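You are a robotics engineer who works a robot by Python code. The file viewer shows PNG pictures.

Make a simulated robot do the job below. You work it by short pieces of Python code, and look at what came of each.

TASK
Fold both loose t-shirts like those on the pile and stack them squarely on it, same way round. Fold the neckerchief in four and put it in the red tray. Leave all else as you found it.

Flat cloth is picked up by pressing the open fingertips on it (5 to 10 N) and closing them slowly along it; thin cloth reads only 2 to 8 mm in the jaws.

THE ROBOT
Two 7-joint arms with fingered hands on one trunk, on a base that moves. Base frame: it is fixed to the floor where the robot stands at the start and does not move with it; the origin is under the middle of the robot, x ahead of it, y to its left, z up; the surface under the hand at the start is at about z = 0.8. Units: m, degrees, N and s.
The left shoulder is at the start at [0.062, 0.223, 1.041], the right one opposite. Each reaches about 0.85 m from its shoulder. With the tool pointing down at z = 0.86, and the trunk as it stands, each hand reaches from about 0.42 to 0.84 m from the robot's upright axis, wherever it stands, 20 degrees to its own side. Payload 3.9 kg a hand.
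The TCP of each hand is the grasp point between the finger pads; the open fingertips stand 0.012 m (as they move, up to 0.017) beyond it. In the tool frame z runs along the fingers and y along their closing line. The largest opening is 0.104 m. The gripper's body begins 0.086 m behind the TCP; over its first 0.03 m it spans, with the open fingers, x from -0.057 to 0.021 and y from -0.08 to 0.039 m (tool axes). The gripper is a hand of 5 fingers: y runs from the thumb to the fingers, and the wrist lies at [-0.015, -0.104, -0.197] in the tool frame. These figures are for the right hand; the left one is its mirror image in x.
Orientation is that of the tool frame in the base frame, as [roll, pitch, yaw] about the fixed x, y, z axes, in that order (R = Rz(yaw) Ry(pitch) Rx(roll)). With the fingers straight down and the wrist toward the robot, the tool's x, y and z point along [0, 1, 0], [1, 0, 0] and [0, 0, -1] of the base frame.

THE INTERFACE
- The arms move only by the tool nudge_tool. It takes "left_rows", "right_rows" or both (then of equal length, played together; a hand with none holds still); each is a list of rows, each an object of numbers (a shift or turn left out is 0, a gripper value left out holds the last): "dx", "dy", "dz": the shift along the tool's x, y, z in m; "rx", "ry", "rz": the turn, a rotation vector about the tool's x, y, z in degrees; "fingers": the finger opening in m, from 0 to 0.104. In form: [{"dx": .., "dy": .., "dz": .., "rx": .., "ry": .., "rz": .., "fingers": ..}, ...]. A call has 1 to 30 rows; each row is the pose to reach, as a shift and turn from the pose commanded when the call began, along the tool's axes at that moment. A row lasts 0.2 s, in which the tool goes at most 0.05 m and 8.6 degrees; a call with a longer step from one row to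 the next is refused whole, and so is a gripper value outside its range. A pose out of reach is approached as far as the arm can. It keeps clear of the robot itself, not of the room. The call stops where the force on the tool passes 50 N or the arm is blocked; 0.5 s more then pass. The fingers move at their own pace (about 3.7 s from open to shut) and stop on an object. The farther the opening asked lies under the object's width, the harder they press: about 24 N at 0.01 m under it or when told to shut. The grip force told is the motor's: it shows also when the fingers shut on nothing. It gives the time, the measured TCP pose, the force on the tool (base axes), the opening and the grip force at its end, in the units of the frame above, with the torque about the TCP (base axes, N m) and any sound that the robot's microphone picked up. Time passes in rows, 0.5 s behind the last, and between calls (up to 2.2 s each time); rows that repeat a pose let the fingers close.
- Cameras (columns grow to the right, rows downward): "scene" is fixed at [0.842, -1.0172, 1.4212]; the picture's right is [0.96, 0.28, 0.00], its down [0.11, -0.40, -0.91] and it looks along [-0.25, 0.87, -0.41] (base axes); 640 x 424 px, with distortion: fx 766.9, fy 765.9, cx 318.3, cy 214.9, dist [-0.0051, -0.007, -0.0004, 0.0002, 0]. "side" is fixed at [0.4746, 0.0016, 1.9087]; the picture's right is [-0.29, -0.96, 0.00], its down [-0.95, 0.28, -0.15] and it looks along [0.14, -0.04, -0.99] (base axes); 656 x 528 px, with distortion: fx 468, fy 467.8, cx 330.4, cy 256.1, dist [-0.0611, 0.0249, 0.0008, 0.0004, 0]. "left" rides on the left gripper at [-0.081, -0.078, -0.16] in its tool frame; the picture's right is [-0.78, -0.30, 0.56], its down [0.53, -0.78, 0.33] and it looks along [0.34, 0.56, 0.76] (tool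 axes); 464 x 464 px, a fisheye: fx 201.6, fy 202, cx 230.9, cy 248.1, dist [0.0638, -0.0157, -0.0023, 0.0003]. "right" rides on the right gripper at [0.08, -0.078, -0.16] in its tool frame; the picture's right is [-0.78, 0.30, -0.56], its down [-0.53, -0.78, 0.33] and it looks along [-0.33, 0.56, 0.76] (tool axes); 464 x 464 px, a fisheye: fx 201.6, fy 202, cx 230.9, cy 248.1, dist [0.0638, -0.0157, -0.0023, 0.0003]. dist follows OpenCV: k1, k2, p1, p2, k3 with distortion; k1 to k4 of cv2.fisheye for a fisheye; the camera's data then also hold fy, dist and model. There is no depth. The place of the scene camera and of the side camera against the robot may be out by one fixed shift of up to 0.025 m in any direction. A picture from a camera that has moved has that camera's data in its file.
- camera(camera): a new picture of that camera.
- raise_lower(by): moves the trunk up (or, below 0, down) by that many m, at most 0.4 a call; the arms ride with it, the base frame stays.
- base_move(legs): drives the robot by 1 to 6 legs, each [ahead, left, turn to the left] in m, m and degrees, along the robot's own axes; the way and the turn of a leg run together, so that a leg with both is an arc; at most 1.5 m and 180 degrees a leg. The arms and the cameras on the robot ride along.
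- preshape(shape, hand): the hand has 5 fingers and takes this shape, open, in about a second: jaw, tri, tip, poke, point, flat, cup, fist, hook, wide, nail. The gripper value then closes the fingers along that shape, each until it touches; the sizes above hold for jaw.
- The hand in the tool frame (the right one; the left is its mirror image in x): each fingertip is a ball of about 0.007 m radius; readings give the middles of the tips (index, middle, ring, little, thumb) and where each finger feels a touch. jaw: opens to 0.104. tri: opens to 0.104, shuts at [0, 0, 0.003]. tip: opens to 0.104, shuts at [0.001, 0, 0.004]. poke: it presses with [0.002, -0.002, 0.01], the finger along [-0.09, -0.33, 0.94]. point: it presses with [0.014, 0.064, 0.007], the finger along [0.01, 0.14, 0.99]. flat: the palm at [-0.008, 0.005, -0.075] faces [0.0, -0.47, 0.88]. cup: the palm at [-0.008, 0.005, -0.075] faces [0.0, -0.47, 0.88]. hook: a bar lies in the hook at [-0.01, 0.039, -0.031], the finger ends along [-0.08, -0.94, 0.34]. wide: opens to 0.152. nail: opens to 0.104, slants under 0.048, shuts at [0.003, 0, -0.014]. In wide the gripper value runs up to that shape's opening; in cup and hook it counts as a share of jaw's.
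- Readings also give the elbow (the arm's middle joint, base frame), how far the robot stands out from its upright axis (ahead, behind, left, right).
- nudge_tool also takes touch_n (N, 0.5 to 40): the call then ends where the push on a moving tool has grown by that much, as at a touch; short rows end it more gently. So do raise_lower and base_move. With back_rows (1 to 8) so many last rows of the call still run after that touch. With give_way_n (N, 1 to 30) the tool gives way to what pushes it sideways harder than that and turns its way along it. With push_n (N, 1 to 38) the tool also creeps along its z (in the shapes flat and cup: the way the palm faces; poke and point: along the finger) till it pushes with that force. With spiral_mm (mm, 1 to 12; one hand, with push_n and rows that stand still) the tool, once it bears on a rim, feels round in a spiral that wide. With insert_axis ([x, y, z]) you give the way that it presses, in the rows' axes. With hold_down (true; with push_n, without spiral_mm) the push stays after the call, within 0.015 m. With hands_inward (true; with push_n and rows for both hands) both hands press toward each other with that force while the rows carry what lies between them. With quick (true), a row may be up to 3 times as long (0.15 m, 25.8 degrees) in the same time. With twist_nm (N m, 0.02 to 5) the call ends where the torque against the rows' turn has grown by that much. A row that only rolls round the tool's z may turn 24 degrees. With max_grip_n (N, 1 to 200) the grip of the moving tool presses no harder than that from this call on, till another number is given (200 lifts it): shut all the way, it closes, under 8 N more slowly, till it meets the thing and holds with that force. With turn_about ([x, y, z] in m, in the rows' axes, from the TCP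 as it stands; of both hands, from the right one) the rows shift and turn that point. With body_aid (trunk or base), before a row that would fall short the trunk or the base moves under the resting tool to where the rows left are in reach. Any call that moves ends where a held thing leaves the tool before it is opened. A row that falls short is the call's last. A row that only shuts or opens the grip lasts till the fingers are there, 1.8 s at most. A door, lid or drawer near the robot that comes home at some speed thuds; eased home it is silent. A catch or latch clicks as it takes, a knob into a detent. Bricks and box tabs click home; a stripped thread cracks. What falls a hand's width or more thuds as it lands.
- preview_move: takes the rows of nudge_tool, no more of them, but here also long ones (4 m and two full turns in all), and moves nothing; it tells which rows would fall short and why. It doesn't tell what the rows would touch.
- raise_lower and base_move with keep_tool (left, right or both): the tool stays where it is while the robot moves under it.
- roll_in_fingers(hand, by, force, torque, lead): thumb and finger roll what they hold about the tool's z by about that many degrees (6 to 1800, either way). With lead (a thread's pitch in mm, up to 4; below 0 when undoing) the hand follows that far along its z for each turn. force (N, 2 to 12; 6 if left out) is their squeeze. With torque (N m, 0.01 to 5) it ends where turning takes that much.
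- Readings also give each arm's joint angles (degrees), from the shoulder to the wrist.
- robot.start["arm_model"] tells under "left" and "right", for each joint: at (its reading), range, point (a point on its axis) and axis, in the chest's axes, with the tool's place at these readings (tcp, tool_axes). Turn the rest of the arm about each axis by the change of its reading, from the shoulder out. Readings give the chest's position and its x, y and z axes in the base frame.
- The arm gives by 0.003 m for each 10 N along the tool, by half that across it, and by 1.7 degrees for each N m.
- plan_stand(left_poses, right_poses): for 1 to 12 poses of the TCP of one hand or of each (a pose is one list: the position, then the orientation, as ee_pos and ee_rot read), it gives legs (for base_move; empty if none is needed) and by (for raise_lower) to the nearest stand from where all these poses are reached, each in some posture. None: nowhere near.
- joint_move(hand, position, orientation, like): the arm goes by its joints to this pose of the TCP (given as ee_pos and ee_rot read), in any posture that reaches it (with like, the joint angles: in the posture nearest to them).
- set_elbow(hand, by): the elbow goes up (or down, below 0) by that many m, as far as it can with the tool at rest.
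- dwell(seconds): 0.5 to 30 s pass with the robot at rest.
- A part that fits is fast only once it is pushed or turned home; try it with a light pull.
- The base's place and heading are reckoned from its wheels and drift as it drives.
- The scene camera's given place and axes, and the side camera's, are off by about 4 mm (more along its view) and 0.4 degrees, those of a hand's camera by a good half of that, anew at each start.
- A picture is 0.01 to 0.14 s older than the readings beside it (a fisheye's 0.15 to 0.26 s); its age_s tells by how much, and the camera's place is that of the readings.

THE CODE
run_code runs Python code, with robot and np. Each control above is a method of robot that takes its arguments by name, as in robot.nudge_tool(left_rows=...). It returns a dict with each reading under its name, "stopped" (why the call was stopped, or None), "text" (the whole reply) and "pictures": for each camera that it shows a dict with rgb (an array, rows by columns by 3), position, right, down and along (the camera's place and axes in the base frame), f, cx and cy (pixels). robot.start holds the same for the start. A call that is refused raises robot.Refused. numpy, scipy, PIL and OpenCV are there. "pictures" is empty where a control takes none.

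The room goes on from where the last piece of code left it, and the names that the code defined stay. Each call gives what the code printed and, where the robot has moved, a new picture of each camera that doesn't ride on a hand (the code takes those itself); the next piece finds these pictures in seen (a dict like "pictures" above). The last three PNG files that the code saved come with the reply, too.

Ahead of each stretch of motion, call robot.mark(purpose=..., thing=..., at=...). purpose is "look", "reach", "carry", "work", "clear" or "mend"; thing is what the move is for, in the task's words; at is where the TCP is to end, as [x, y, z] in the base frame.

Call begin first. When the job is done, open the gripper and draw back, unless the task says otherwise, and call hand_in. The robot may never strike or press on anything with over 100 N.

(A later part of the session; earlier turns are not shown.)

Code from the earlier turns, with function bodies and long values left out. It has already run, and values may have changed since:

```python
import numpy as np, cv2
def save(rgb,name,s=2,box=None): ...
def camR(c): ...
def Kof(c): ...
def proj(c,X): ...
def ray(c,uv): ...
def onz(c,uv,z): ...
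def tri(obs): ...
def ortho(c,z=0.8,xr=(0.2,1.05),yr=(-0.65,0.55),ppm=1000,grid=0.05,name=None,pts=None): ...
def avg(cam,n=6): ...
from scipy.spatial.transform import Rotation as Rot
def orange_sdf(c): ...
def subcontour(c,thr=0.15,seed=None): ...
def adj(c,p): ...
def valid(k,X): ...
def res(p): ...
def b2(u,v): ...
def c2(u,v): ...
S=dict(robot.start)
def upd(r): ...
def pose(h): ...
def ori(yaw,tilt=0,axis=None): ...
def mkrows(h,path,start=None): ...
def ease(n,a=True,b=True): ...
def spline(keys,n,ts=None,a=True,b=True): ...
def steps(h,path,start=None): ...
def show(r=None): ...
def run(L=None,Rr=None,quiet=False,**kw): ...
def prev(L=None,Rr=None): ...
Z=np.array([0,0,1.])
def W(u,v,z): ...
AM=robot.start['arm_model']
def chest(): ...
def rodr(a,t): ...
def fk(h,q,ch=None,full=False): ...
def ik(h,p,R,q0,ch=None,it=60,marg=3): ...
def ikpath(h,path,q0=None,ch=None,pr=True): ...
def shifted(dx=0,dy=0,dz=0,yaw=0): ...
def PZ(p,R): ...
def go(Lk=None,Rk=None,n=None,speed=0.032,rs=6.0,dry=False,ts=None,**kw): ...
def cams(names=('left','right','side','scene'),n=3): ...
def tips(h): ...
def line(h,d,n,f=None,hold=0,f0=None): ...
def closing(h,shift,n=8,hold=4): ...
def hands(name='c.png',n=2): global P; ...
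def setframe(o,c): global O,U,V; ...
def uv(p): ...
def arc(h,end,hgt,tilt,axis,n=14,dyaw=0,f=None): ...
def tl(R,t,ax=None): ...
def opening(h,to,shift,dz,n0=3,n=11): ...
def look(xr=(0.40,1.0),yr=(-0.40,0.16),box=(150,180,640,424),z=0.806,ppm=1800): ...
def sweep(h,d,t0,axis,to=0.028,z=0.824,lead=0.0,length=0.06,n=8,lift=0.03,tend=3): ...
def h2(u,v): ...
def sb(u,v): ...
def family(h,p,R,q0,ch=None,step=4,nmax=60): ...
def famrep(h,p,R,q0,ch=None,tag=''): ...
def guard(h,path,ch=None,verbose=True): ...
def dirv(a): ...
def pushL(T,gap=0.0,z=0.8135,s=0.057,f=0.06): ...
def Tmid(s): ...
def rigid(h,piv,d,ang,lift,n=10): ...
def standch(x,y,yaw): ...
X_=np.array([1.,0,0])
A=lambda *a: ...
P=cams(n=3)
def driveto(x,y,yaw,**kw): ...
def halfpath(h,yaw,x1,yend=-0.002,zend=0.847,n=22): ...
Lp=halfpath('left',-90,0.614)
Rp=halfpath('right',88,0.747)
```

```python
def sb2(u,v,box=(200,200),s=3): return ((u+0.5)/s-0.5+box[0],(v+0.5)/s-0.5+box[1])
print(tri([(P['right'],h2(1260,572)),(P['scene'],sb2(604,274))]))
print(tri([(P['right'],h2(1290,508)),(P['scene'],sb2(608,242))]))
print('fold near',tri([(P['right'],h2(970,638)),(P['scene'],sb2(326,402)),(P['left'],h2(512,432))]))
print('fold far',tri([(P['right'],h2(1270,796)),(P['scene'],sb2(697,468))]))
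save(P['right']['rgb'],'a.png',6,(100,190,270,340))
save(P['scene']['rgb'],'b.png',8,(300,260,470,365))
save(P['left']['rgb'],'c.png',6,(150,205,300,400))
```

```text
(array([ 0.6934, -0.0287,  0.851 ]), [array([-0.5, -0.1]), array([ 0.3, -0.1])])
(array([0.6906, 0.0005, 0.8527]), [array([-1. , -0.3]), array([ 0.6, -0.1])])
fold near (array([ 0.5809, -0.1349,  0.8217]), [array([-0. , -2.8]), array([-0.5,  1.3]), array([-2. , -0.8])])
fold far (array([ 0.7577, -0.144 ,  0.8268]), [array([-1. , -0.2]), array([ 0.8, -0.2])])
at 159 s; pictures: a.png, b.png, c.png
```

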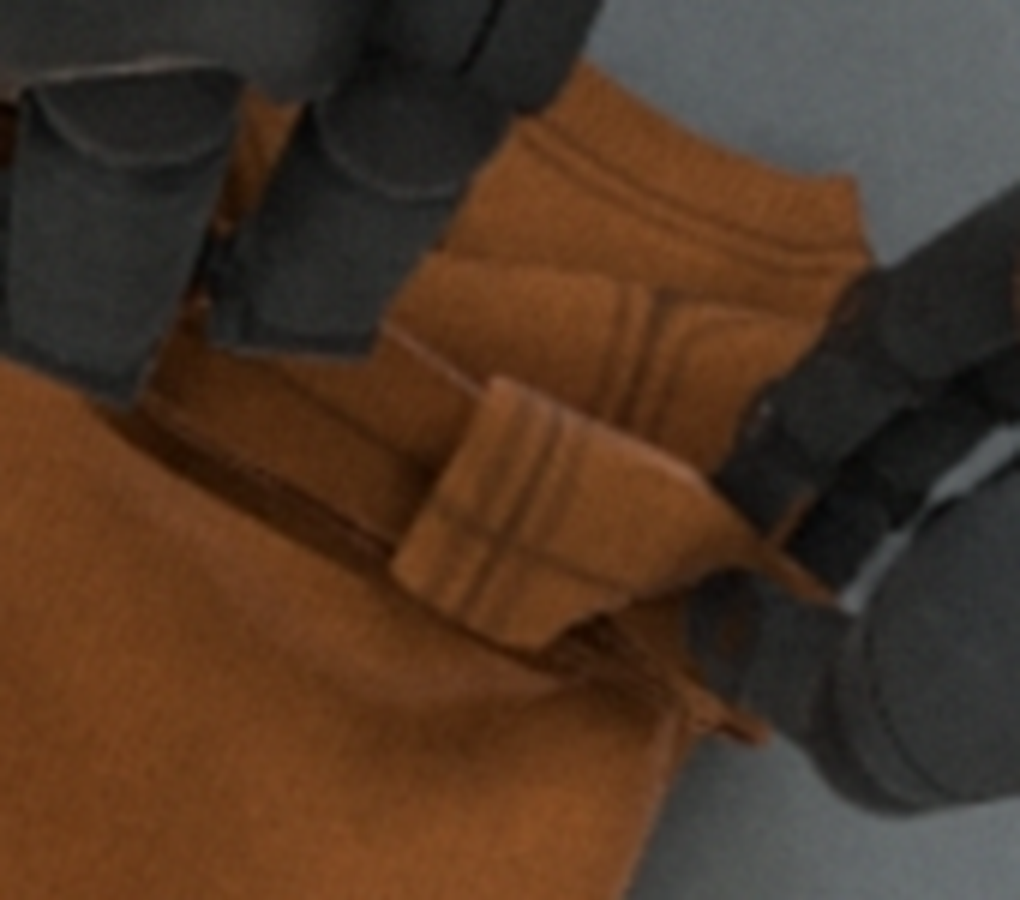

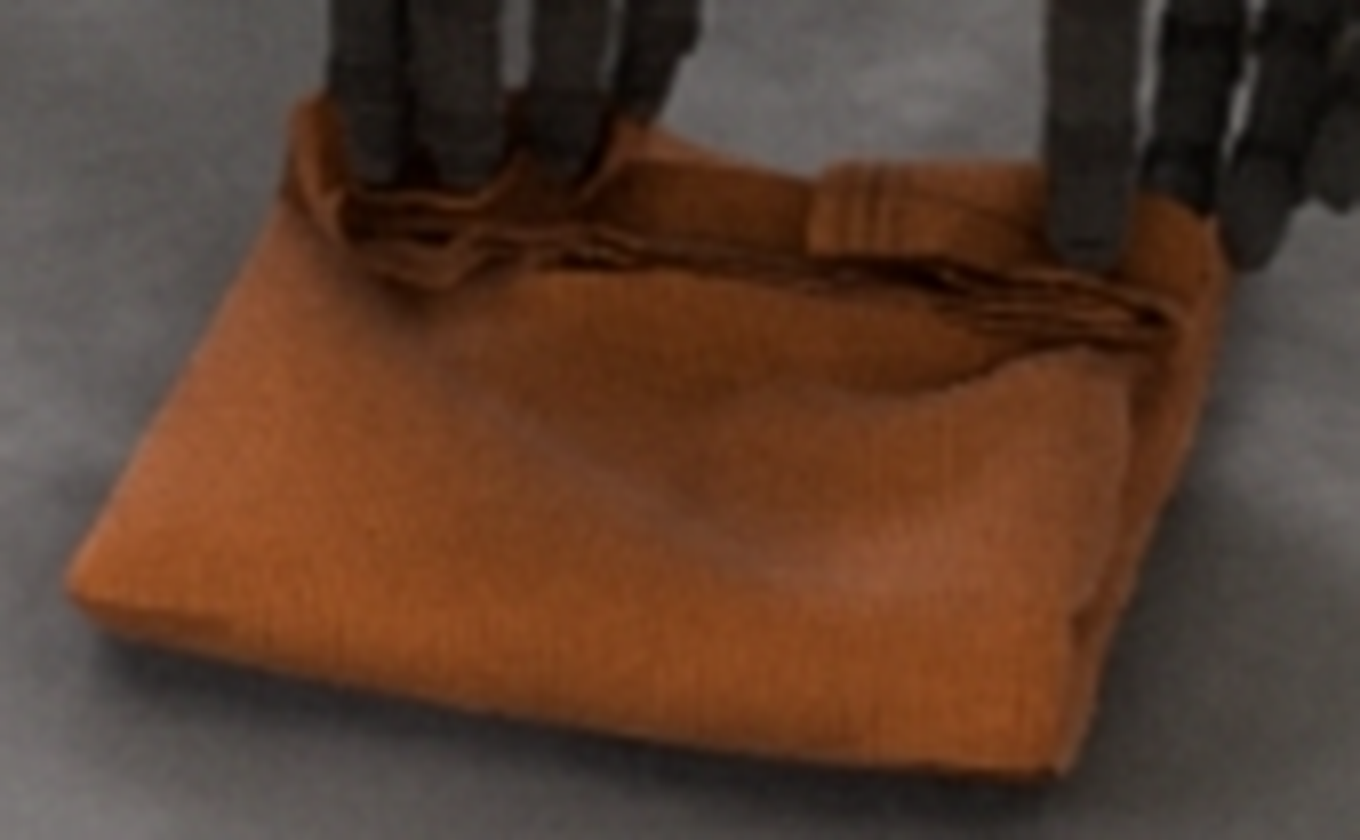

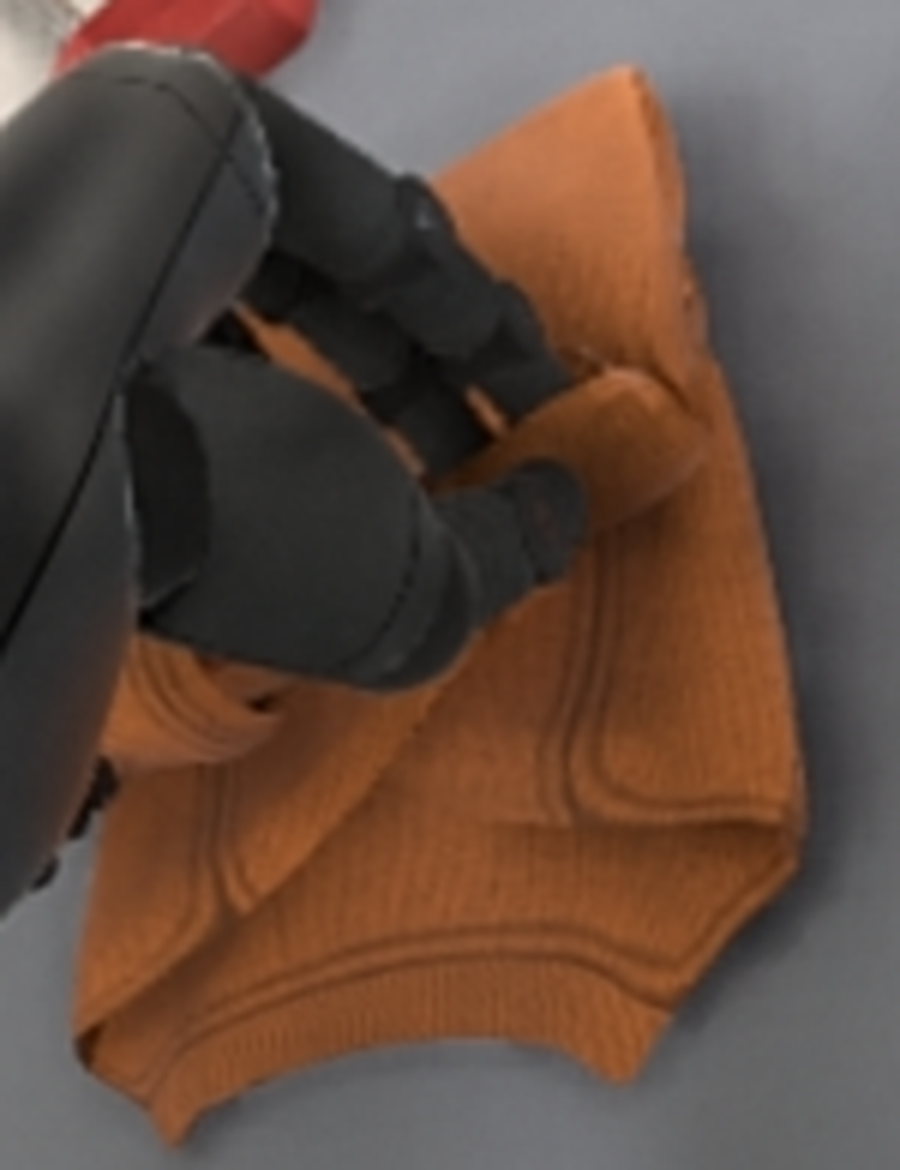

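```python
def tcp_for(tip,R,g,side):
    "side +1 fingers, -1 thumb; tip = centre of the tip ball"
    return np.asarray(tip,float)-R.apply([0,side*(g/2+0.0075),0.004])
def flipkeys(h,yaw,side,x):
    g=0.04
    ks=[]
    for (y,z,t,gg) in [(-0.022,0.853,-12,0.022),(-0.042,0.848,4,g),(-0.040,0.834,12,g),(-0.02,0.832,14,g),(0.02,0.831,14,g),(0.055,0.830,12,g),(0.07,0.86,8,g)]:
        R=ori(yaw,t,X_); ks.append((tcp_for(A(x,y,z),R,gg,side),R,g))
    return ks
Lk=flipkeys('left',-90,1,0.618); Rk=flipkeys('right',88,-1,0.738)
ts=[0,4,8,11,13.5,17,20,23]
Lp=spline([(*pose('left'),None)]+Lk,24,ts); Rp=spline([(*pose('right'),None)]+Rk,24,ts)
print(steps('left',Lp),steps('right',Rp))
ok=guard('left',Lp) and guard('right',Rp)
r=prev(Lp,Rp)
if ok and 'every row' in r['text']:
    robot.mark(purpose='work',thing='orange t-shirt (lay the hem flat)',at=[0.68,0.09,0.87])
    r=run(Lp,Rp)
    look(xr=(0.45,0.9),yr=(-0.30,0.20),box=(200,200,560,424),ppm=2000)
```

```text
[np.float64(0.01536320303807129), np.float64(4.678505319257141)] [np.float64(0.015363147527046815), np.float64(4.67850531925714)]
left margins [ 98  58  65  33  55  46 113] elbow z>=1.01 wrist z>=0.99 err 0.000 end q [ 70  54 -77 111  94 -66 -39]
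right margins [ 83  23  48  54  55  49 119] elbow z>=1.05 wrist z>=1.01 err 0.000 end q [ 79   1 -87  58 106 -48 -43]
every row is in reach
left fingertips at the last pose, as now bent (base frame): [[0.611, 0.087, 0.862], [0.629, 0.088, 0.862], [0.646, 0.092, 0.866], [0.66, 0.088, 0.879], [0.617, 0.103, 0.867]]
right fingertips at the last pose, as now bent (base frame): [[0.732, 0.107, 0.866], [0.75, 0.107, 0.865], [0.766, 0.102, 0.868], [0.781, 0.101, 0.88], [0.736, 0.09, 0.865]]
left [0.6177 0.0965 0.868 ] [-172.0, -0.1, 0.0] F [-0.1, 0.3, -0.2] gap 0.04 grip 0.1 q [69.4, 54.2, -75.6, 111.5, 93.2, -66.9, -38.6]
right [0.7388 0.0968 0.8679] [172.2, -0.3, 178.1] F [-0.4, -0.3, 0.0] gap 0.0416 grip 0.0 q [79.2, 1.7, -87.8, 59.3, 105.9, -47.4, -42.0]
at 164 s; pictures: scene, side, c.png, a.png, b.png
```

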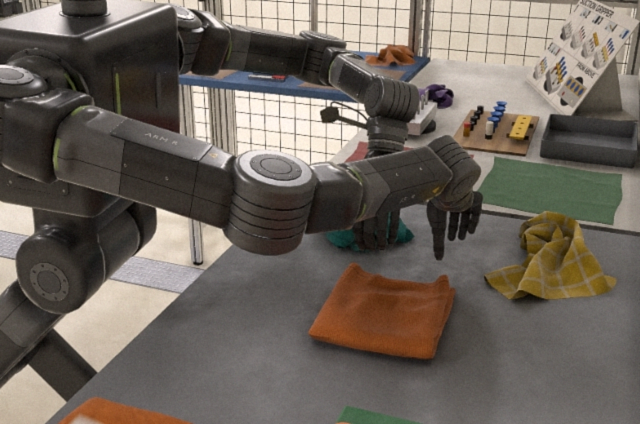

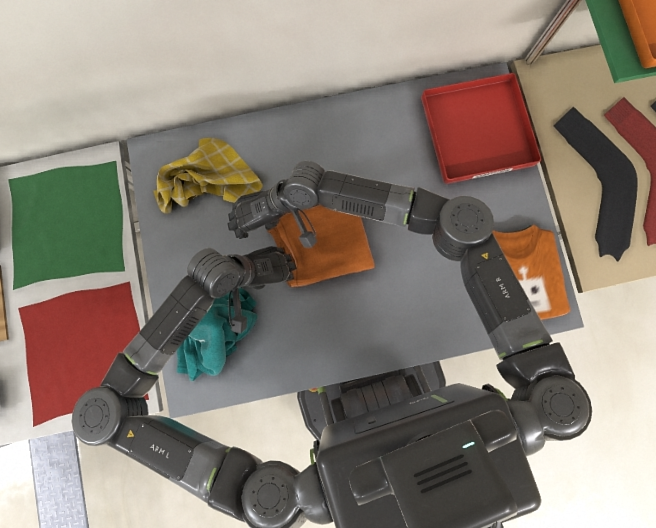

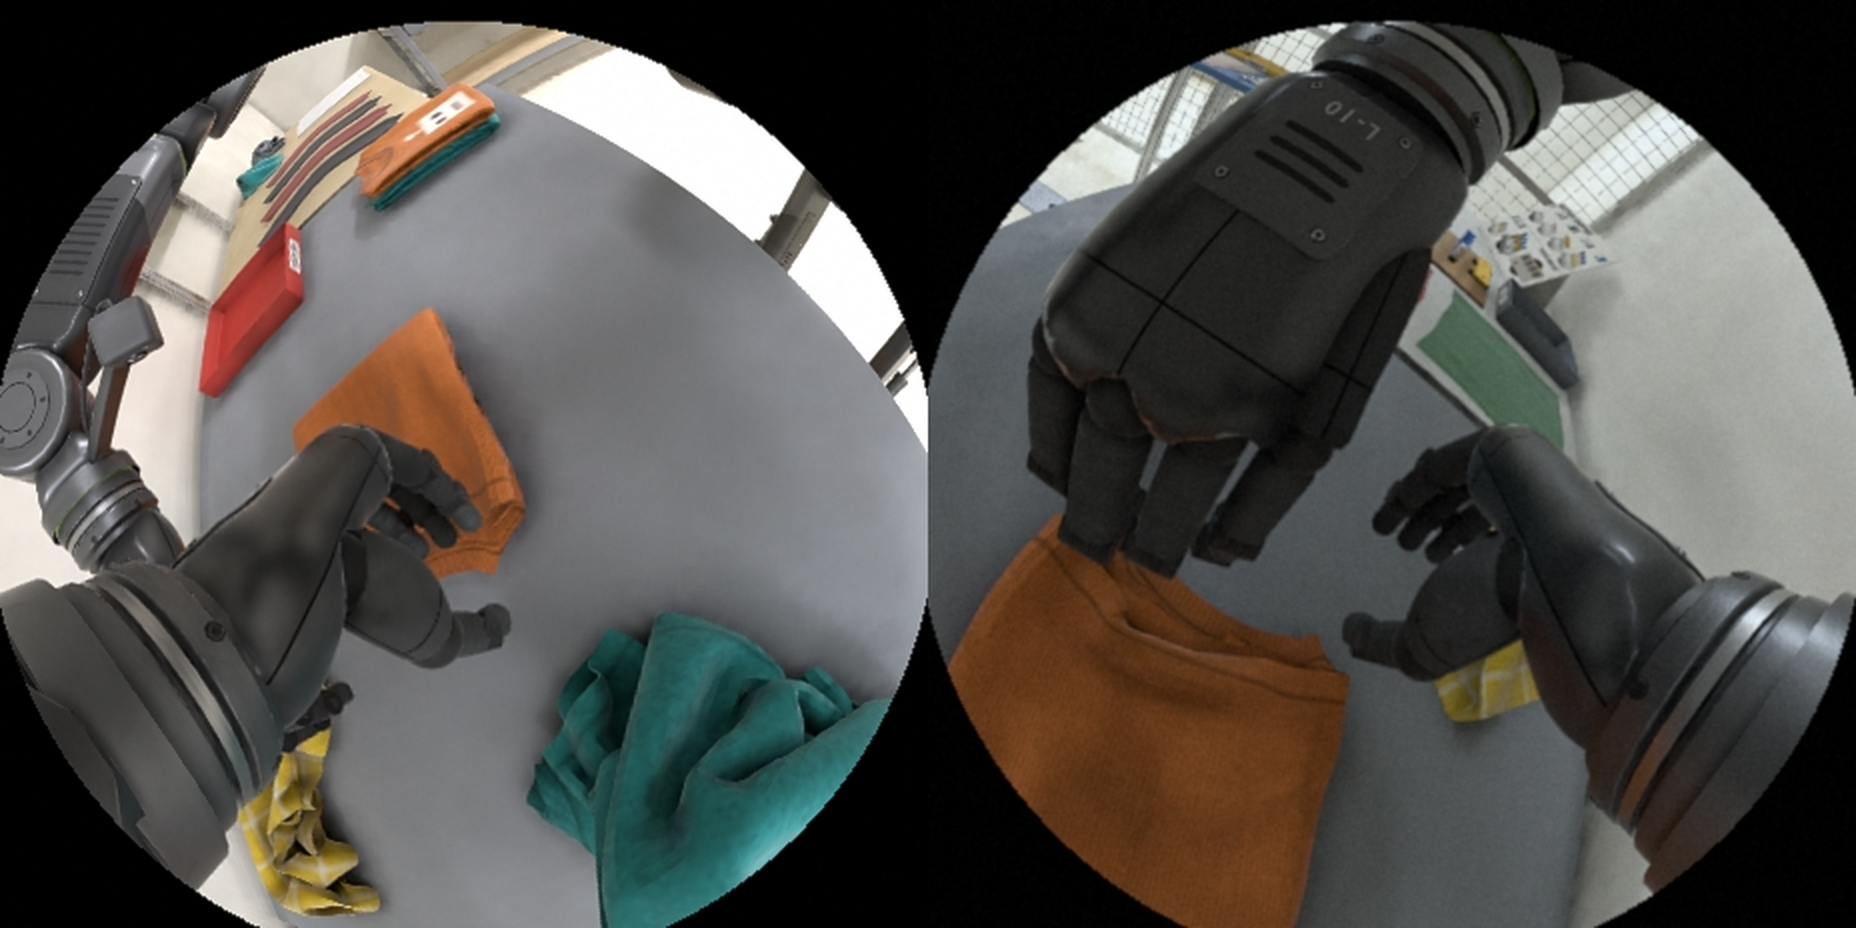

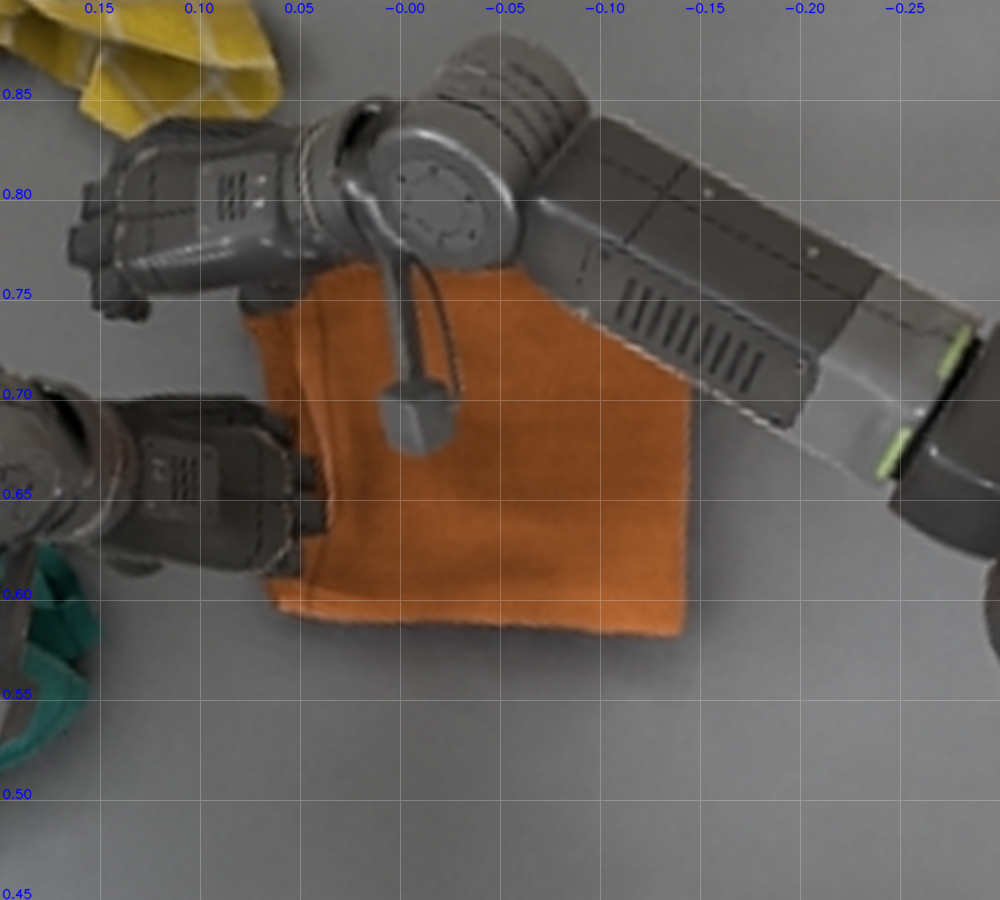

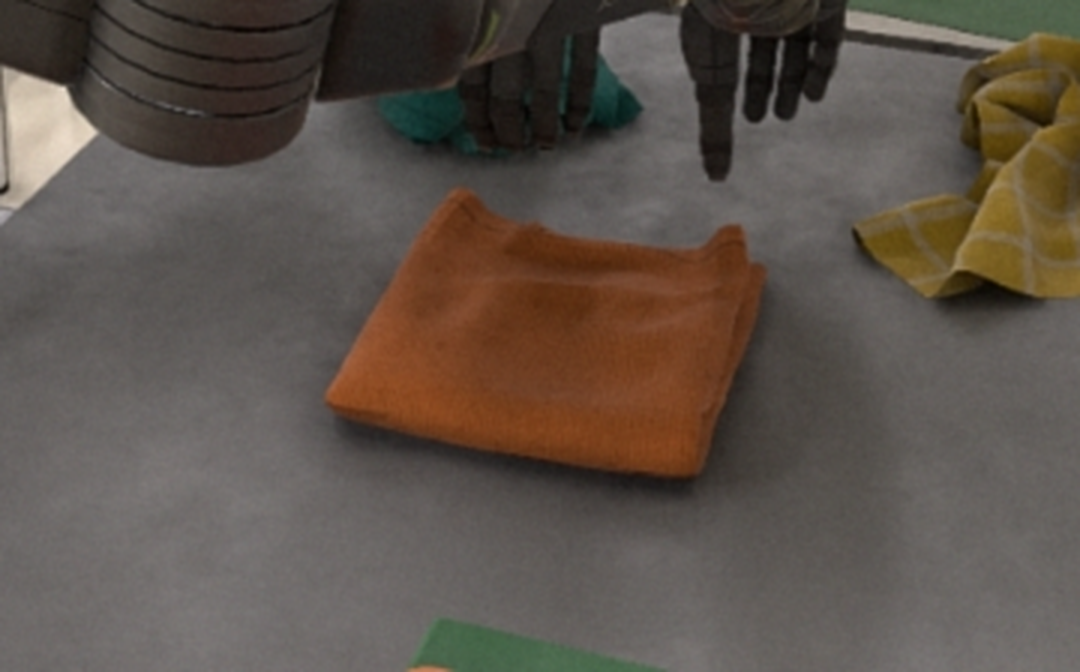

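```python
PU=dirv(-9); PV=dirv(81); PN=A(0.365,-0.456,0)   # pile: axis, left, middle of near (fold) edge
def PP(u,v,z): return PN+PU*u+PV*v+Z*z
def layposes(h):
    yaw=-9 if h=='left' else 171; v=0.061 if h=='left' else -0.071
    out=[]
    for u,hh,t in [(0.25,0.21,0),(0.21,0.17,5),(0.16,0.135,10),(0.10,0.085,16),(0.02,0.025,22),(0.0,0.02,0),(-0.03,0.04,-10)]:
        out.append((PP(u,v,0.835+hh),ori(yaw,-t,PV)))
    return out
print(ori(-9,-22,PV).apply([0,0,1]))
rgL=np.array(AM['left']['range']); rgR=np.array(AM['right']['range']); print(rgL.T,rgR.T)
def evalstand(x,y,yaw,paths,dz=0):
    b=S['robot x, y, heading']; ch=shifted(x-b[0],y-b[1],dz,yaw-b[2]); res={}
    for h,pth in paths.items():
        o=ikpath(h,pth,ch=ch,pr=False); rg=np.array(AM[h]['range'])
        Q=np.array([k[0] for k in o]); mg=np.minimum(Q-rg[:,0],rg[:,1]-Q).min(0)
        res[h]=(np.round(mg).astype(int),round(max(k[1] for k in o),3),round(min(k[3][3][2] for k in o),2))
    return res
for st in [(0,-0.35,-8),(-0.05,-0.35,-8),(-0.08,-0.4,-8),(0,-0.3,-20),(0,-0.5,10),(0.0,-0.6,20),(0.02,-0.25,0),(0.05,-0.2,0),(0.05,-0.15,-10)]:
    print(st,evalstand(*st,{h:layposes(h) for h in('left','right')}))
```

```text
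[ 0.37   -0.0586 -0.9272]
[[ -66.  -23. -147.    2. -164. -115. -172.]
 [ 170.  147.  147.  144.  164.  115.  172.]] [[ -66.  -23. -147.    2. -164. -115. -172.]
 [ 170.  147.  147.  144.  164.  115.  172.]]
(0, -0.35, -8) {'left': (array([ 76,  32,  41,  19, 109,  11,  66]), np.float64(0.0), np.float64(1.04)), 'right': (array([49, 20,  3, 19,  7,  3,  9]), np.float64(0.05), np.float64(1.22))}
(-0.05, -0.35, -8) {'left': (array([ 74,  26,  46,  25, 107,  20,  72]), np.float64(0.0), np.float64(1.04)), 'right': (array([52, 16,  3,  9,  6,  3,  6]), np.float64(0.078), np.float64(1.18))}
(-0.08, -0.4, -8) {'left': (array([ 74,  30,  51,  23, 105,  25,  77]), np.float64(0.0), np.float64(1.04)), 'right': (array([65,  5,  4,  3,  3,  3,  8]), np.float64(0.1), np.float64(1.1))}
(0, -0.3, -20) {'left': (array([ 77,  39,  35,  20, 111,   4,  51]), np.float64(0.0), np.float64(1.03)), 'right': (array([50, 10,  3, 11,  8,  3,  3]), np.float64(0.078), np.float64(1.19))}
(0, -0.5, 10) {'left': (array([ 76,  29,  51,  14, 102,  28,  87]), np.float64(0.0), np.float64(1.02)), 'right': (array([46, 29,  3, 25,  3,  3, 26]), np.float64(0.024), np.float64(1.25))}
(0.0, -0.6, 20) {'left': (array([ 75,  25,  60,  18,  95,  40, 103]), np.float64(0.0), np.float64(1.02)), 'right': (array([46, 28,  3, 23,  3,  3, 35]), np.float64(0.018), np.float64(1.23))}
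(0.02, -0.25, 0) {'left': (array([68,  3, 30, 36, 95, 19, 49]), np.float64(0.004), np.float64(1.13)), 'right': (array([45, 41,  3, 28, 17,  3,  4]), np.float64(0.03), np.float64(1.24))}
(0.05, -0.2, 0) {'left': (array([ 69,   3,  36,  42, 101,  13,  58]), np.float64(0.028), np.float64(1.08)), 'right': (array([43, 48,  3, 24, 22,  3,  3]), np.float64(0.025), np.float64(1.23))}
(0.05, -0.15, -10) {'left': (array([66,  3, 37, 35, 93, 12, 55]), np.float64(0.016), np.float64(1.09)), 'right': (array([59, 41, 16, 31, 33,  3,  3]), np.float64(0.05), np.float64(1.16))}
at 164 s; pictures: none, as the robot has not moved
```

```python
def pairori(h,face,toe=13,roll=12,pitch=0):
    "both hands facing 'face' (deg); toe-in, outward lean, pitch>0: fingers point forward"
    s=1 if h=='left' else -1
    R=ori(face-s*toe)
    R=Rot.from_rotvec(np.radians(-s*roll)*dirv(face))*R
    if pitch: R=Rot.from_rotvec(np.radians(-pitch)*dirv(face+90))*R
    return R
def campos(h,p,R): return p+R.apply([-0.081 if h=='left' else 0.08,-0.078,-0.16])
pL,pR=A(0.735,-0.135,0.815),A(0.607,-0.132,0.815)
for toe,roll in [(13,12),(15,12),(18,10),(20,8),(30,0)]:
    RL,RR=pairori('left',-90,toe,roll),pairori('right',-90,toe,roll)
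    print(toe,roll,np.round(campos('left',pL,RL),3),np.round(campos('right',pR,RR),3), np.round(pL+RL.apply([0.015,-0.104,-0.197]),3),np.round(pR+RR.apply([-0.015,-0.104,-0.197]),3))
def pickposes(h):
    p=pL if h=='left' else pR; c=(pL+pR)/2
    out=[(p+Z*0.07,pairori(h,-90,16,12)),(p,pairori(h,-90,16,12))]
    for dy,dz,a in [(0.03,0.07,0),(0.11,0.17,0),(0.16,0.24,20),(0.13,0.26,50)]:
        out.append((c+A(0,dy,dz)+Rot.from_euler('z',a,degrees=True).apply(p-c),pairori(h,-90+a,16,12)))
    return out
for st in [(0.229,-0.076,-30),(0.2,0.08,-30),(0.22,0.05,-35),(0.2,0.0,-30),(0.2,0.08,-40),(0.18,0.12,-35),(0.22,0.08,-25)]:
    print(st,evalstand(*st,{h:pickposes(h) for h in('left','right')}))
def layposes(h):
    v=0.064 if h=='left' else -0.064
    return [(PP(u,v,0.835+hh),pairori(h,-9,16,12,t)) for u,hh,t in [(0.25,0.22,0),(0.21,0.17,5),(0.16,0.135,10),(0.10,0.085,16),(0.02,0.025,22),(0.0,0.02,0),(-0.03,0.04,-10)]]
for st in [(0,-0.35,-8),(-0.05,-0.38,-8),(-0.08,-0.39,-9),(-0.12,-0.38,-9),(-0.05,-0.3,-20)]:
    print(st,evalstand(*st,{h:layposes(h) for h in('left','right')}))
```

```text
13 12 [ 0.708 -0.041  0.984] [ 0.633 -0.038  0.984] [ 0.813 -0.037  1.   ] [ 0.529 -0.034  1.   ]
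15 12 [ 0.711 -0.039  0.984] [ 0.63  -0.036  0.983] [ 0.816 -0.038  0.999] [ 0.526 -0.035  0.999]
18 10 [ 0.711 -0.036  0.982] [ 0.63  -0.033  0.982] [ 0.815 -0.041  1.001] [ 0.527 -0.038  1.001]
20 8 [ 0.708 -0.034  0.98 ] [ 0.633 -0.031  0.98 ] [ 0.812 -0.042  1.003] [ 0.53  -0.039  1.003]
30 0 [ 0.704 -0.027  0.975] [ 0.637 -0.024  0.975] [ 0.8   -0.052  1.012] [ 0.542 -0.049  1.012]
(0.229, -0.076, -30) {'left': (array([ 91,  51,  76,  24,  39,  34, 118]), np.float64(0.0), np.float64(1.05)), 'right': (array([52,  3, 41, 44, 90,  3, 15]), np.float64(0.053), np.float64(1.06))}
(0.2, 0.08, -30) {'left': (array([ 81,  43,  76,  31,  52,  35, 115]), np.float64(0.0), np.float64(1.04)), 'right': (array([68, 12, 51, 37, 97,  3, 24]), np.float64(0.0), np.float64(1.02))}
(0.22, 0.05, -35) {'left': (array([ 85,  59,  76,  22,  49,  38, 124]), np.float64(0.0), np.float64(1.04)), 'right': (array([66,  4, 49, 38, 95,  3, 22]), np.float64(0.0), np.float64(1.03))}
(0.2, 0.0, -30) {'left': (array([ 85,  57,  76,  29,  47,  33, 116]), np.float64(0.0), np.float64(1.04)), 'right': (array([56,  3, 47, 42, 90,  3, 21]), np.float64(0.012), np.float64(1.04))}
(0.2, 0.08, -40) {'left': (array([ 86,  61,  77,  24,  49,  39, 122]), np.float64(0.0), np.float64(1.04)), 'right': (array([ 71,   3,  53,  45, 103,   4,  32]), np.float64(0.0), np.float64(1.02))}
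(0.18, 0.12, -35) {'left': (array([ 81,  40,  78,  34,  52,  36, 111]), np.float64(0.0), np.float64(1.05)), 'right': (array([ 72,  13,  55,  45, 105,   5,  34]), np.float64(0.0), np.float64(1.03))}
(0.22, 0.08, -25) {'left': (array([ 80,  36,  75,  31,  53,  35, 115]), np.float64(0.0), np.float64(1.04)), 'right': (array([64, 18, 47, 29, 91,  3, 16]), np.float64(0.0), np.float64(1.04))}
(0, -0.35, -8) {'left': (array([78, 41, 54, 14, 96, 37, 86]), np.float64(0.0), np.float64(1.0)), 'right': (array([63, 59, 39,  7, 75, 54, 75]), np.float64(0.0), np.float64(1.08))}
(-0.05, -0.38, -8) {'left': (array([77, 40, 61, 18, 91, 45, 91]), np.float64(0.0), np.float64(1.01)), 'right': (array([65, 48, 38, 16, 71, 54, 73]), np.float64(0.0), np.float64(1.09))}
(-0.08, -0.39, -9) {'left': (array([76, 38, 64, 22, 88, 49, 93]), np.float64(0.0), np.float64(1.02)), 'right': (array([67, 39, 37, 22, 67, 56, 73]), np.float64(0.0), np.float64(1.09))}
(-0.12, -0.38, -9) {'left': (array([72, 23, 62, 13, 81, 53, 95]), np.float64(0.0), np.float64(1.02)), 'right': (array([68, 23, 35, 13, 60, 58, 76]), np.float64(0.0), np.float64(1.09))}
(-0.05, -0.3, -20) {'left': (array([78, 47, 57, 18, 98, 37, 81]), np.float64(0.0), np.float64(1.01)), 'right': (array([70, 31, 37, 25, 60, 59, 90]), np.float64(0.0), np.float64(1.07))}
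at 164 s; pictures: none, as the robot has not moved
```

```python
b=S['robot x, y, heading']
for st in [(0.18,0.10,-35)]:
    ch=shifted(st[0]-b[0],st[1]-b[1],0,st[2]-b[2])
    for h in('left','right'): ikpath(h,pickposes(h),ch=ch)
print(S['trunk travel left (down, up)'],S['chest position'])
```

```text
left [ 0.735 -0.135  0.885] [ 75  26 -69  51 108 -72 -51] err 0.000 0 elb [0.64 0.21 1.08]
left [ 0.735 -0.135  0.815] [ 70  22 -69  43 108 -68 -59] err 0.000 0 elb [0.63 0.19 1.05]
left [ 0.735 -0.105  0.885] [ 74  31 -69  58 108 -72 -49] err 0.000 0 elb [0.65 0.24 1.07]
left [ 0.735 -0.025  0.985] [ 80  46 -66  74 113 -80 -42] err 0.000 0 elb [0.65 0.32 1.11]
left [0.732 0.047 1.055] [ 84  63 -63  92 111 -75 -19] err 0.000 0 elb [0.63 0.41 1.14]
left [0.713 0.045 1.075] [ 88  70 -66 111  90 -68  25] err 0.000 0 elb [0.61 0.44 1.16]
right [ 0.607 -0.132  0.885] [  79    3  -91   93   37 -106  128] err 0.000 0 elb [ 0.34 -0.27  1.08]
right [ 0.607 -0.132  0.815] [  69    2  -92   88   27 -101  127] err 0.000 0 elb [ 0.32 -0.26  1.03]
right [ 0.607 -0.102  0.885] [  79   -1  -92   92   38 -108  131] err 0.000 0 elb [ 0.35 -0.25  1.08]
right [ 0.607 -0.022  0.985] [  98  -13  -92   88   60 -111  139] err 0.000 0 elb [ 0.38 -0.19  1.19]
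right [0.61  0.006 1.055] [  98  -11  -80   93   54 -110  118] err 0.000 0 elb [ 0.38 -0.21  1.19]
right [ 0.629 -0.052  1.075] [  78   -2  -56   99   39 -103   68] err 0.000 0 elb [ 0.35 -0.25  1.09]
[-0.277, 0.115] [0.2158, -0.0707, 1.1615]
at 164 s; pictures: none, as the robot has not moved
```

```python
TOE={'left':14,'right':20}; ROLL={'left':13,'right':9}
def po(h,face,pitch=0): return pairori(h,face,TOE[h],ROLL[h],pitch)
print(campos('left',pL,po('left',-90)),campos('right',pR,po('right',-90)))
def pickposes(h):
    p=pL if h=='left' else pR; c=(pL+pR)/2
    out=[(p+Z*0.05,po(h,-90)),(p,po(h,-90))]
    for dy,dz,a in [(0.02,0.07,3),(0.08,0.16,15),(0.12,0.23,35),(0.12,0.26,55)]:
        out.append((c+A(0,dy,dz)+Rot.from_euler('z',a,degrees=True).apply(p-c),po(h,-90+a,8)))
    return out
for st in [(0.17,0.06,-38),(0.15,0.08,-35),(0.14,0.06,-35),(0.14,0.10,-30),(0.12,0.06,-30),(0.15,0.12,-42),(0.13,0.02,-28)]:
    print(st,evalstand(*st,{h:pickposes(h) for h in('left','right')}))
```

```text
[ 0.7128 -0.0397  0.9843] [ 0.6299 -0.0313  0.9806]
(0.17, 0.06, -38) {'left': (array([ 90,  58,  78,  22,  50,  46, 117]), np.float64(0.0), np.float64(1.04)), 'right': (array([ 79,   9,  49,  47, 120,   7,  48]), np.float64(0.0), np.float64(1.04))}
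(0.15, 0.08, -35) {'left': (array([ 86,  44,  78,  29,  51,  41, 108]), np.float64(0.0), np.float64(1.05)), 'right': (array([ 79,  14,  50,  50, 120,   9,  50]), np.float64(0.0), np.float64(1.04))}
(0.14, 0.06, -35) {'left': (array([ 87,  46,  78,  31,  50,  40, 106]), np.float64(0.0), np.float64(1.05)), 'right': (array([ 79,  10,  50,  53, 121,   9,  50]), np.float64(0.0), np.float64(1.05))}
(0.14, 0.1, -30) {'left': (array([81, 26, 78,  5, 51, 36, 96]), np.float64(0.012), np.float64(1.07)), 'right': (array([ 78,  21,  51,  47, 118,   9,  50]), np.float64(0.0), np.float64(1.05))}
(0.12, 0.06, -30) {'left': (array([83, 30, 79,  5, 50, 33, 93]), np.float64(0.011), np.float64(1.08)), 'right': (array([ 78,  13,  51,  54, 120,  10,  49]), np.float64(0.0), np.float64(1.05))}
(0.15, 0.12, -42) {'left': (array([ 87,  50,  79,  26,  51,  44, 112]), np.float64(0.0), np.float64(1.05)), 'right': (array([ 76,  12,  50,  53, 113,  15,  55]), np.float64(0.0), np.float64(1.05))}
(0.13, 0.02, -28) {'left': (array([86, 31, 78,  5, 49, 34, 91]), np.float64(0.001), np.float64(1.07)), 'right': (array([ 78,  10,  49,  52, 119,   7,  45]), np.float64(0.0), np.float64(1.04))}
at 164 s; pictures: none, as the robot has not moved
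```

```python
HM=np.array([[-0.015,0.022,-0.025,0.028],[-0.017,0.03,-0.07,0.04],[-0.017,-0.015,-0.11,0.042],[0,-0.03,-0.03,0.018],[0,-0.035,-0.075,0.025],[-0.015,-0.06,-0.155,0.038],[-0.015,-0.104,-0.197,0.048],[0.08,-0.078,-0.16,0.025],[0.04,-0.085,-0.17,0.012]])
def hpts(h,p,R):
    m=HM[:,:3].copy()
    if h=='left': m[:,0]*=-1
    return p+R.apply(m)
def clear(Lp,Rp):
    d=[]
    for a,b_ in zip(Lp,Rp):
        x=hpts('left',a[0],a[1]); y=hpts('right',b_[0],b_[1])
        d.append((np.linalg.norm(x[:,None]-y[None],axis=2)-HM[:,3][:,None]-HM[:,3][None]).min())
    return np.round(d,3)
def tonow(st,p,R):
    "pose that, after driving to stand st with the arms still, becomes (p,R)"
    b=S['robot x, y, heading']; T=Rot.from_euler('z',b[2]-st[2],degrees=True)
    return T.apply(p-A(st[0],st[1],0))+A(b[0],b[1],0),T*R
ST=(0.16,0.09,-38)
gL=tonow(ST,pL+Z*0.095,po('left',-90)); gR=tonow(ST,pR+Z*0.095,po('right',-90))
print(gL[0],gR[0])
Lk=[(A(0.63,0.125,0.925),ori(-88),0.034),(A(0.72,0.16,0.93),tl(ori(-75),-6,X_),0.034),(*gL,0.034)]
Rk=[(A(0.735,0.02,0.91),ori(55),0.034),(A(0.715,-0.02,0.915),ori(10),0.034),(*gR,0.034)]
Lp=spline([(*pose('left'),None)]+Lk,22,[0,1,2,3]); Rp=spline([(*pose('right'),None)]+Rk,22,[0,1,2,3])
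print(steps('left',Lp),steps('right',Rp)); print(clear(Lp,Rp)); print(clear([pose('left')],[pose('right')]))
print(guard('left',Lp),guard('right',Rp)); r=prev(Lp,Rp)
```

```text
[0.8188 0.1084 0.91  ] [0.7171 0.0307 0.91  ]
[np.float64(0.019595800802731947), np.float64(2.420355295707006)] [np.float64(0.015201745725828905), np.float64(7.489306933988718)]
[0.038 0.037 0.037 0.038 0.041 0.045 0.049 0.054 0.058 0.061 0.067 0.076
 0.087 0.095 0.099 0.099 0.09  0.07  0.054 0.043 0.037 0.034]
[0.038]
left margins [ 92  55  72  33  53  42 121] elbow z>=1.08 wrist z>=1.08 err 0.000 end q [ 78  32 -70  53 111 -73 -48]
right margins [71 18 41 44 59 21 44] elbow z>=1.09 wrist z>=1.05 err 0.000 end q [  94   -5 -103   85   55  -94  128]
True True
every row is in reach
left fingertips at the last pose, as now bent (base frame): [[0.825, 0.081, 0.908], [0.84, 0.088, 0.904], [0.856, 0.096, 0.905], [0.872, 0.1, 0.914], [0.807, 0.134, 0.905]]
right fingertips at the last pose, as now bent (base frame): [[0.743, 0.022, 0.909], [0.735, 0.008, 0.906], [0.727, -0.008, 0.906], [0.72, -0.022, 0.917], [0.693, 0.046, 0.905]]
at 164 s; pictures: scene, side
```

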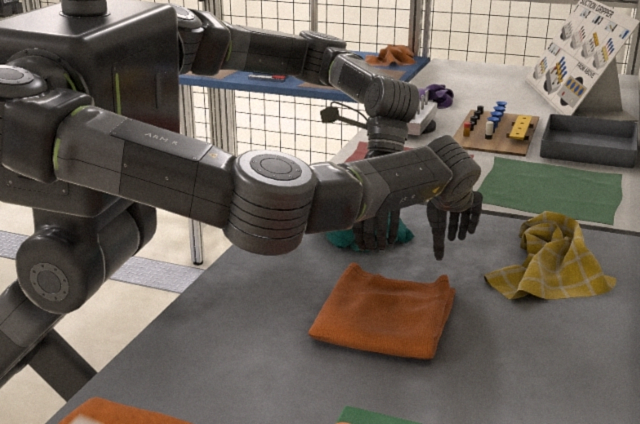

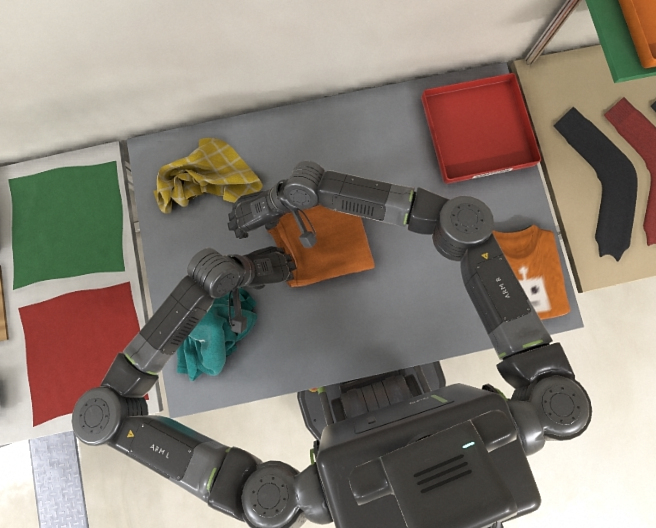

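```python
robot.mark(purpose='reach',thing='orange t-shirt (folded, at its fold corners)',at=[0.67,-0.134,0.91])
r=run(Lp,Rp)
r=driveto(*ST)
look(xr=(0.45,0.9),yr=(-0.30,0.20),box=(200,200,560,424),ppm=2000)
```

```text
left [0.8193 0.1087 0.9091] [176.5, 12.8, 24.1] F [-0.1, 0.4, -0.4] gap 0.0341 grip 0.1 q [77.6, 32.5, -70.1, 53.9, 111.1, -72.8, -48.2]
right [0.7165 0.0308 0.9101] [177.0, -8.3, 59.0] F [-0.4, -0.2, -0.1] gap 0.0328 grip 0.0 q [90.2, -4.2, -98.1, 86.1, 50.2, -98.0, 125.3]
left [ 0.7355 -0.1423  0.9089] [176.5, 12.8, -15.5] F [0.3, 0.0, -0.3] gap 0.0341 grip 0.1 q [77.6, 32.5, -70.1, 54.0, 111.1, -72.8, -48.2]
right [ 0.6068 -0.137   0.91  ] [176.9, -8.3, 19.5] F [-0.4, -0.1, 0.2] gap 0.0328 grip 0.1 q [90.2, -4.2, -98.2, 86.1, 50.2, -98.0, 125.3]
base [0.1665, 0.0957, -39.2] elbows [0.642, 0.201, 1.091] [0.324, -0.265, 1.142]
at 171 s; pictures: scene, side, c.png, a.png, b.png
```

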